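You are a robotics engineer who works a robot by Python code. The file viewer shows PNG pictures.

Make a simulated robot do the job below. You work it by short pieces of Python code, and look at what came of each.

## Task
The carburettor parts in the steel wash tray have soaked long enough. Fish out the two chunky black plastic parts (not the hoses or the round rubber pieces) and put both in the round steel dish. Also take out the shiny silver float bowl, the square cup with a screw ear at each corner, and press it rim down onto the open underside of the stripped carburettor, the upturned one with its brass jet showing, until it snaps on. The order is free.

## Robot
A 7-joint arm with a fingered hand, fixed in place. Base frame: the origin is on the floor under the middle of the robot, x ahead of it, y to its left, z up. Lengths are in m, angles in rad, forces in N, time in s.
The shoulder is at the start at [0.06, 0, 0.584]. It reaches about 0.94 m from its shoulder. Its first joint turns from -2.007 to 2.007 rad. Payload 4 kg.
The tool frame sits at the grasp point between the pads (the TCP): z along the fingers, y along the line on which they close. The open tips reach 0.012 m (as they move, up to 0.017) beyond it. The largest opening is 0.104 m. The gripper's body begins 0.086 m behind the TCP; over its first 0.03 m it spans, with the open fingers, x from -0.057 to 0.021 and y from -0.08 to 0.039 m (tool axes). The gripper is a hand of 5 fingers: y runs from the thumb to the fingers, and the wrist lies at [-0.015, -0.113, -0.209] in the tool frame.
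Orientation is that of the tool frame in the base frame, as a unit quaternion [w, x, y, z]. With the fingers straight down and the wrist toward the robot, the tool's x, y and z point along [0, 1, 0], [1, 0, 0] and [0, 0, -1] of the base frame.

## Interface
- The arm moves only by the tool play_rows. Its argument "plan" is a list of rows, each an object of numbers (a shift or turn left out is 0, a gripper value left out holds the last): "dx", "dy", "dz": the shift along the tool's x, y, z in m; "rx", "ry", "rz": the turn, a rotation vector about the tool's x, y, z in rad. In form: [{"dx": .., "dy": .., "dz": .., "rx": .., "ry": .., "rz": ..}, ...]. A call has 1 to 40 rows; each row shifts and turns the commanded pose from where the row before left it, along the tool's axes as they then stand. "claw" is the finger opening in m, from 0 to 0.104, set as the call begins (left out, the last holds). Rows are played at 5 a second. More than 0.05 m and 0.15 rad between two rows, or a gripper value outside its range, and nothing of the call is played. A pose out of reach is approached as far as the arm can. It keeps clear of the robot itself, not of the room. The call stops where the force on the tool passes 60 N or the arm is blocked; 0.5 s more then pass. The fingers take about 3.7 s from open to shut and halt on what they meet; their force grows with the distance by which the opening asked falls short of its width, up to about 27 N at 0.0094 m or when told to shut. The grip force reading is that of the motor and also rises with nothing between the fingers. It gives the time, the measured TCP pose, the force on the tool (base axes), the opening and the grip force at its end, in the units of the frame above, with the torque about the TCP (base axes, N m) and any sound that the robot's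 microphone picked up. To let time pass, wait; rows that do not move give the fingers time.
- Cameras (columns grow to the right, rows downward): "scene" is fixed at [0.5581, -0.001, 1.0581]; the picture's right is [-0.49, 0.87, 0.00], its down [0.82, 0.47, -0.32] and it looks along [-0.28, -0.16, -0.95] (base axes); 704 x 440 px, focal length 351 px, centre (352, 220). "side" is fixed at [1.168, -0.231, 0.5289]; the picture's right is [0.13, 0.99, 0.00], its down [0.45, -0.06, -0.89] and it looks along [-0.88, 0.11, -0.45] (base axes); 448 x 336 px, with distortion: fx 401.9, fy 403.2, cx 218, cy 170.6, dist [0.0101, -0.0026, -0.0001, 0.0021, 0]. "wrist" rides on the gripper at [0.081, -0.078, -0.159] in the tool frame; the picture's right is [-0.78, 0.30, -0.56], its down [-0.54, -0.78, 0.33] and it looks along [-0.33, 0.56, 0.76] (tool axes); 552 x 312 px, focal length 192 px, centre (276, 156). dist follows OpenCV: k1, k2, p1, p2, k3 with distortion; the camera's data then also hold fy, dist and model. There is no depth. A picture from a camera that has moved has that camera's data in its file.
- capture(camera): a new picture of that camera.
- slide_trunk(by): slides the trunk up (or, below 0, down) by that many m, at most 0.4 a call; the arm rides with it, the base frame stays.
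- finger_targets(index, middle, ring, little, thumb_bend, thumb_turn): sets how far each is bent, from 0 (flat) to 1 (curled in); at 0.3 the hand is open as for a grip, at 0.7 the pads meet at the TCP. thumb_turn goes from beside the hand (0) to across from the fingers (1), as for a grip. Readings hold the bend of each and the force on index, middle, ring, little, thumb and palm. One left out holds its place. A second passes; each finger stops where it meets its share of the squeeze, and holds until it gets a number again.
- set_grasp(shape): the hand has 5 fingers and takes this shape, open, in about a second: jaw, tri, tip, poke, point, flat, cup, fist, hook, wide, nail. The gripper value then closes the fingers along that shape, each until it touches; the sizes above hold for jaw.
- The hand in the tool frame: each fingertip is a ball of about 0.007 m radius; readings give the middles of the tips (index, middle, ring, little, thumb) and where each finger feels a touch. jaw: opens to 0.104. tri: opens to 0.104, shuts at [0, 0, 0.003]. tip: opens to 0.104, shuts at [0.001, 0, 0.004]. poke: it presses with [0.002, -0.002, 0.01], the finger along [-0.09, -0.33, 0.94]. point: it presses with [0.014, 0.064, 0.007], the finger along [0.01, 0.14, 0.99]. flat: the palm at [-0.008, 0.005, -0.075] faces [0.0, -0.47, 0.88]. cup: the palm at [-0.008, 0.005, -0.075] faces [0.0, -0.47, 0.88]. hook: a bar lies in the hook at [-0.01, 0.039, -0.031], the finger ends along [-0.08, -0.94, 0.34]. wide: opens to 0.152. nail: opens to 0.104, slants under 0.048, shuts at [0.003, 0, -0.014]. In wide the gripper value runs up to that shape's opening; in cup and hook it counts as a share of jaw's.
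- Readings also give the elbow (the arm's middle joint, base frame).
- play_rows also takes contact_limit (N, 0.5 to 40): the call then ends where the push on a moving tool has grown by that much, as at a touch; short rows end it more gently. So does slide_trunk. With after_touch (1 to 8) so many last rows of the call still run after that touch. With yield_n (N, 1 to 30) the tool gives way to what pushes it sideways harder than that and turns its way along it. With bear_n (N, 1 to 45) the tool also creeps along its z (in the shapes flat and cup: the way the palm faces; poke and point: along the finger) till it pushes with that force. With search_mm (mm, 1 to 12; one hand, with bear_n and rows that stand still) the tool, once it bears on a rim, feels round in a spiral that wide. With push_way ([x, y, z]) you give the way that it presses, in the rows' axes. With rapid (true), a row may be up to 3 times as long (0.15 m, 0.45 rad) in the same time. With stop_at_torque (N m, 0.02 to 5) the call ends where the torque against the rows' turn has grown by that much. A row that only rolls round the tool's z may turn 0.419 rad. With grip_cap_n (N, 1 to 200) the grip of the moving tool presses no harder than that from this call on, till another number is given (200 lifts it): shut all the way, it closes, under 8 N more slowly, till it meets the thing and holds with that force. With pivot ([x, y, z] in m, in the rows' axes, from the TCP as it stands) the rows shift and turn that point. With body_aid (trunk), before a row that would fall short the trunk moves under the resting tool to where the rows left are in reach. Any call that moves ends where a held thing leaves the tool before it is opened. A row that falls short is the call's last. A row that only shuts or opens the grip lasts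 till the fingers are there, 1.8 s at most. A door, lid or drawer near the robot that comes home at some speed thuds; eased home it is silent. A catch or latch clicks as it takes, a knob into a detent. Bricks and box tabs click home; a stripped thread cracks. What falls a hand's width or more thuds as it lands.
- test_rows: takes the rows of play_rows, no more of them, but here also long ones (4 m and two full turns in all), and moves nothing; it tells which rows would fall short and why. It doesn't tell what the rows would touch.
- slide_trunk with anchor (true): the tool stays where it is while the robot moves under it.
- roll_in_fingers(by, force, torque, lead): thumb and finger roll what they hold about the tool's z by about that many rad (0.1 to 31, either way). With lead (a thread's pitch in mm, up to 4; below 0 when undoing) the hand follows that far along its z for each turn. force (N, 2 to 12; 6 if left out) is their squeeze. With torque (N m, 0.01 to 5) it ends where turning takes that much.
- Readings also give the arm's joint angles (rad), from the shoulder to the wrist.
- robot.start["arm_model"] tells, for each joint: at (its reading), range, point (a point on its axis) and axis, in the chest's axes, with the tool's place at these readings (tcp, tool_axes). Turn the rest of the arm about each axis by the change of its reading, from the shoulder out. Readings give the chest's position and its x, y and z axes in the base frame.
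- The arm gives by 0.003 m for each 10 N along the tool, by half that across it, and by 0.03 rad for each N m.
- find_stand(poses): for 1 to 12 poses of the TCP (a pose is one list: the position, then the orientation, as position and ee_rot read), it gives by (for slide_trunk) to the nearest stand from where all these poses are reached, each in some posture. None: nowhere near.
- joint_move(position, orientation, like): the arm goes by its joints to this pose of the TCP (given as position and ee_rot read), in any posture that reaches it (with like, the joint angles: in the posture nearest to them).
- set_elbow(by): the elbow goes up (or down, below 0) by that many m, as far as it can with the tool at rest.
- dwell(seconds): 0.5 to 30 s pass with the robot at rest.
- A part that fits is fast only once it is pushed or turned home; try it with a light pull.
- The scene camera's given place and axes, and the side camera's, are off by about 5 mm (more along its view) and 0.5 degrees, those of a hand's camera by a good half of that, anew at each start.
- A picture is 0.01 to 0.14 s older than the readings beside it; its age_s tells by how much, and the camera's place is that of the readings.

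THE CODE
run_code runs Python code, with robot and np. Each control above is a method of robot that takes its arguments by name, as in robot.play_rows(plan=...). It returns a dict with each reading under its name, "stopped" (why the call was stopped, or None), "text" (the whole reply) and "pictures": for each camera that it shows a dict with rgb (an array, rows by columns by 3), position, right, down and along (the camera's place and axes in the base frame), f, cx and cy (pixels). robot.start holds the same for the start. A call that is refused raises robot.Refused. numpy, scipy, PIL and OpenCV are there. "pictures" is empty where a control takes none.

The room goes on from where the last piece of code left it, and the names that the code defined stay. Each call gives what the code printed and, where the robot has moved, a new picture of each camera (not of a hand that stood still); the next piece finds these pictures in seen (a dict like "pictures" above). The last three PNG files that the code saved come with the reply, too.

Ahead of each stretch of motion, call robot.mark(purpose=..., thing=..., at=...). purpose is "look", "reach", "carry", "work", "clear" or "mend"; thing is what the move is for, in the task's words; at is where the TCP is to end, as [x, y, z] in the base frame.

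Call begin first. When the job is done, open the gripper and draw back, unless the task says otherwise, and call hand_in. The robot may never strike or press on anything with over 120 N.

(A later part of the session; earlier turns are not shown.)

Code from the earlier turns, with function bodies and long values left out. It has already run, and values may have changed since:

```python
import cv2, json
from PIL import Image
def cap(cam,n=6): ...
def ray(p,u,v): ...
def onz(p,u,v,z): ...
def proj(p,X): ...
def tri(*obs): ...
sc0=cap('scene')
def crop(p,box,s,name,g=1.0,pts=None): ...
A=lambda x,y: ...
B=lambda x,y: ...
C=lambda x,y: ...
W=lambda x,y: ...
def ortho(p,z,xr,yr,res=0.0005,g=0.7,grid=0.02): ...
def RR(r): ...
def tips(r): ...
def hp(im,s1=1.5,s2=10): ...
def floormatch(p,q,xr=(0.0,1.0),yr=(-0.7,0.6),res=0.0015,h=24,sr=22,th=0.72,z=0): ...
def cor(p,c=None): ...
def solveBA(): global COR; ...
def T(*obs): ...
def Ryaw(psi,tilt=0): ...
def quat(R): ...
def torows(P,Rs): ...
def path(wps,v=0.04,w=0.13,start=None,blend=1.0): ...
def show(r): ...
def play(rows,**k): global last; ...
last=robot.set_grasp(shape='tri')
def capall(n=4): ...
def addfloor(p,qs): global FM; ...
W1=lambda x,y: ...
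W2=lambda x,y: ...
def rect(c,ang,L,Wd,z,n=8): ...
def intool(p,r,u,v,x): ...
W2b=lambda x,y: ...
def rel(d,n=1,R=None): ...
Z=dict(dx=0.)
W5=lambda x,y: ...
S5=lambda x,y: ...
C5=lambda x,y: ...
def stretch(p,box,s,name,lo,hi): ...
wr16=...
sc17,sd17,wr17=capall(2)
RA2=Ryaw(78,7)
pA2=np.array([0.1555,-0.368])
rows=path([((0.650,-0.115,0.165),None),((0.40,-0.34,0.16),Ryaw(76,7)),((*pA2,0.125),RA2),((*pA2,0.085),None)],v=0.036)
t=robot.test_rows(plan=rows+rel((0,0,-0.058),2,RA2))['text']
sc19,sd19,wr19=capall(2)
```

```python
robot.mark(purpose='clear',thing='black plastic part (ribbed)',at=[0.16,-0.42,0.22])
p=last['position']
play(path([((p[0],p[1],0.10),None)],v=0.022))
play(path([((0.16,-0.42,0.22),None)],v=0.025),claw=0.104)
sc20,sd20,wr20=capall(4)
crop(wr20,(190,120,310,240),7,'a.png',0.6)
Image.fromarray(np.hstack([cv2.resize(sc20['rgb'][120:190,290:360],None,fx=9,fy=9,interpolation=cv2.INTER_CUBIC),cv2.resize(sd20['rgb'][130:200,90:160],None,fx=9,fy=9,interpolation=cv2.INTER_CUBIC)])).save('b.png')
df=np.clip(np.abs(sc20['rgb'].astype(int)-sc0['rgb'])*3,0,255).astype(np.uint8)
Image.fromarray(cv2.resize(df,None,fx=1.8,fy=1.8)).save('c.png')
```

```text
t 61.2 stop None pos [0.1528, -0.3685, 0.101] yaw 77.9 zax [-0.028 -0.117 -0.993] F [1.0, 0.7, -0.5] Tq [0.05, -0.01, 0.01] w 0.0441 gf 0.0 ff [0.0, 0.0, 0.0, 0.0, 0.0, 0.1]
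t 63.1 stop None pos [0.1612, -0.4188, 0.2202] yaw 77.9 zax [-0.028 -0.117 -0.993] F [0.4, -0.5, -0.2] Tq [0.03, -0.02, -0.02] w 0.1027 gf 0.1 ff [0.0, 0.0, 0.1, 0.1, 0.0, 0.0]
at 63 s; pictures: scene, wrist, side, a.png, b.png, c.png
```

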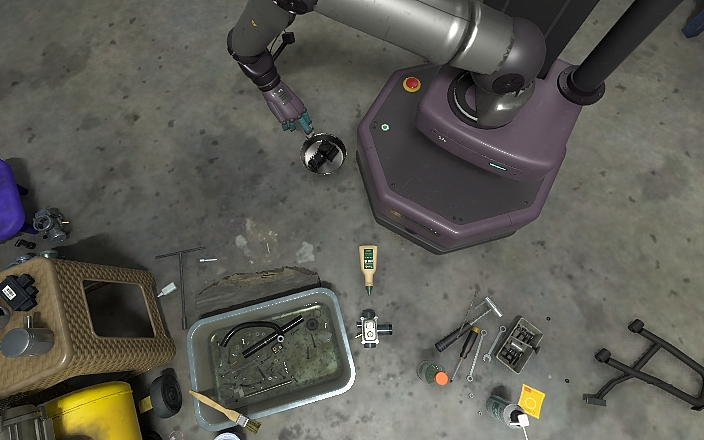

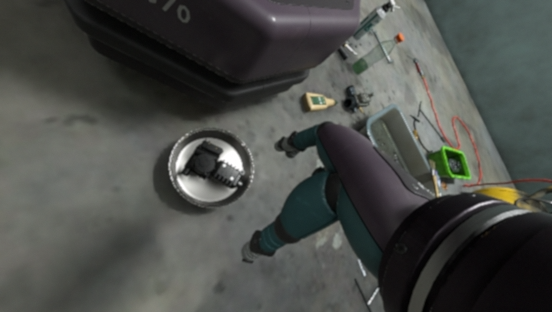

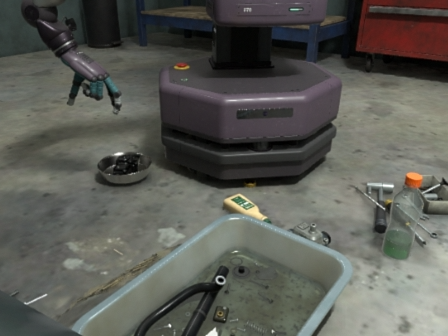

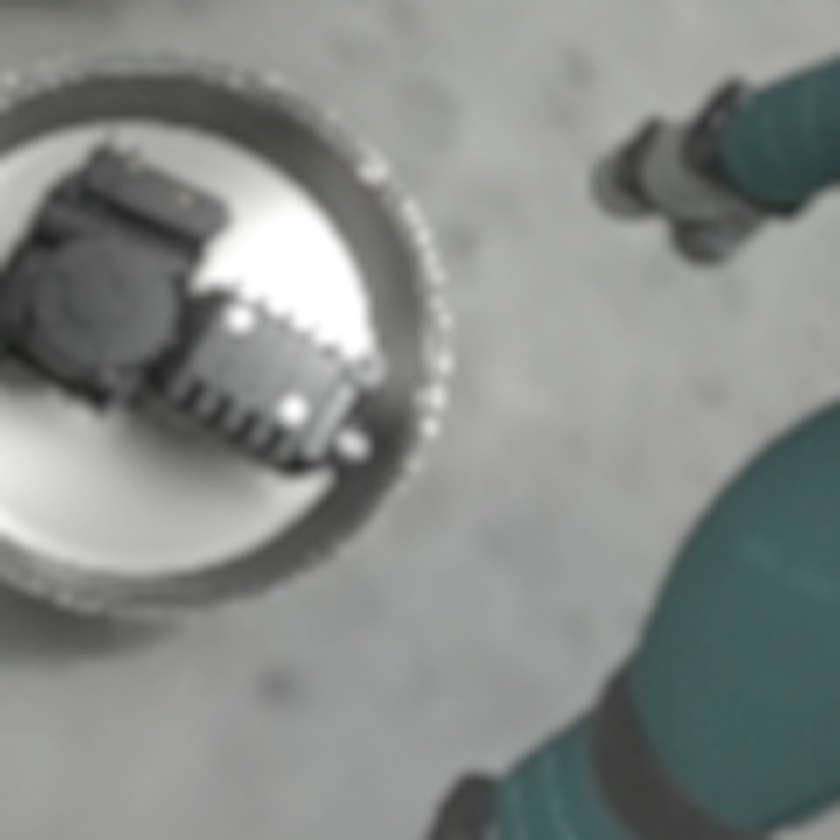

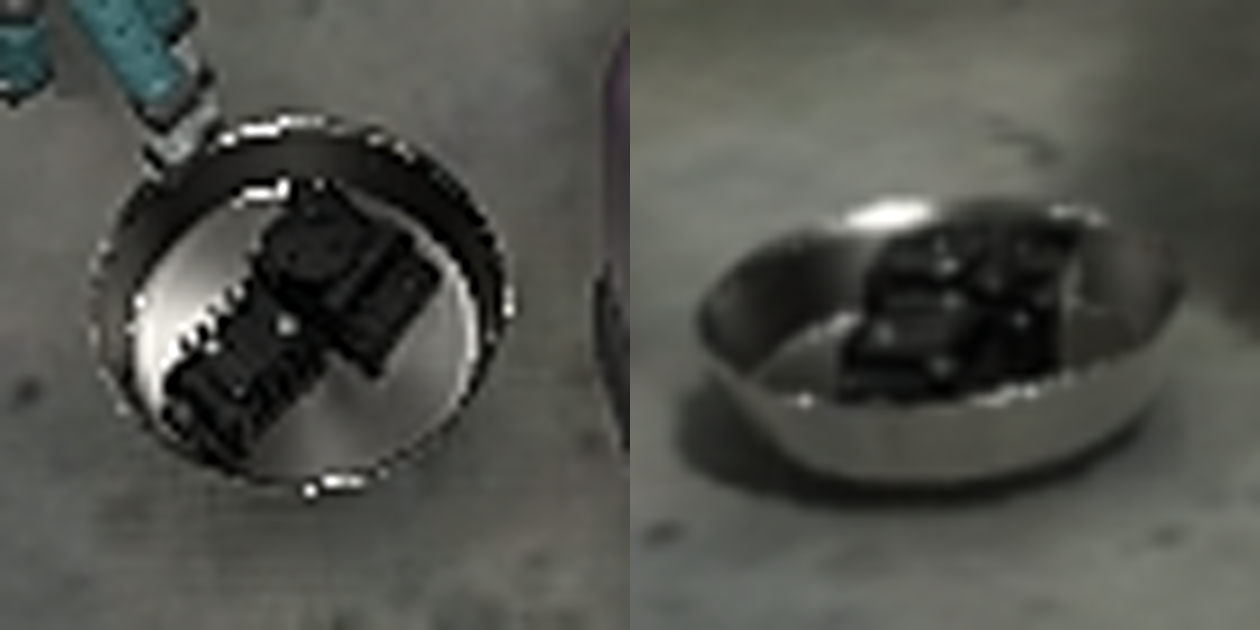

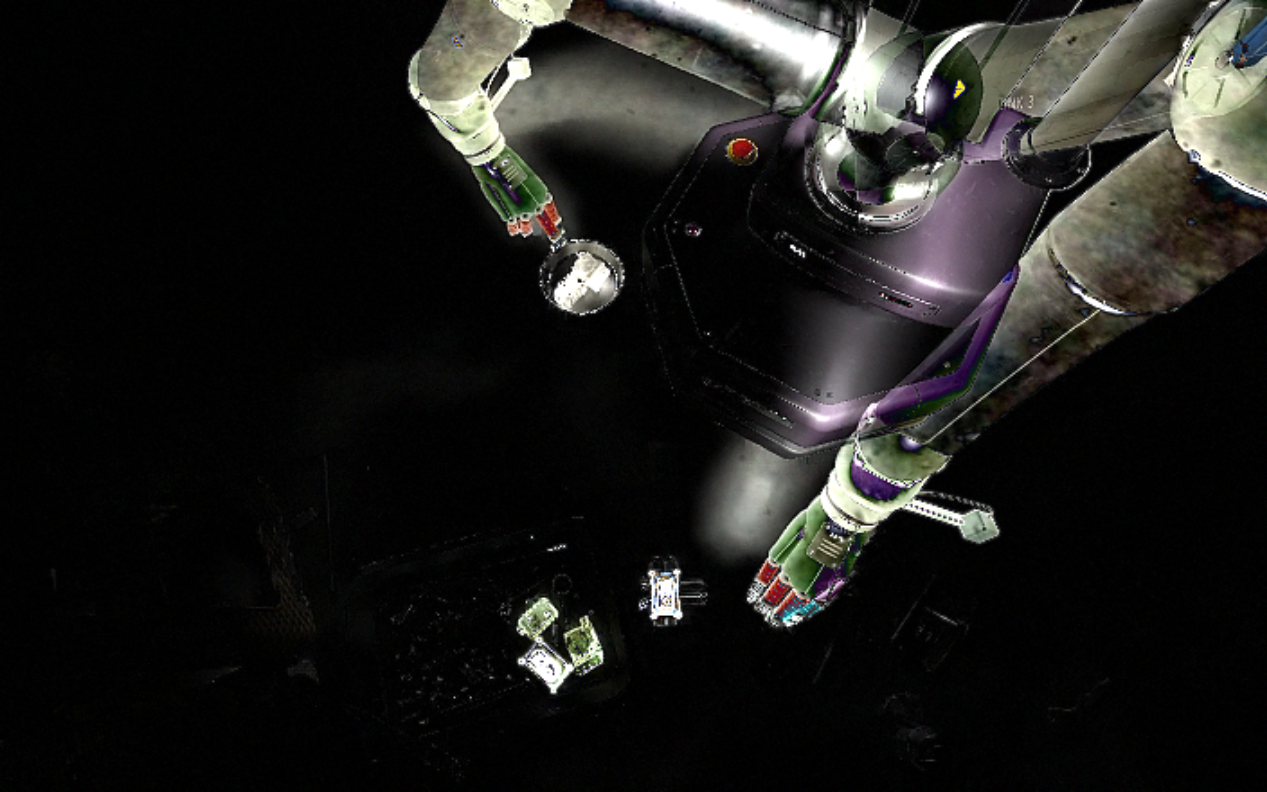

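Request:
hand_in()

```text
Handed in.
```

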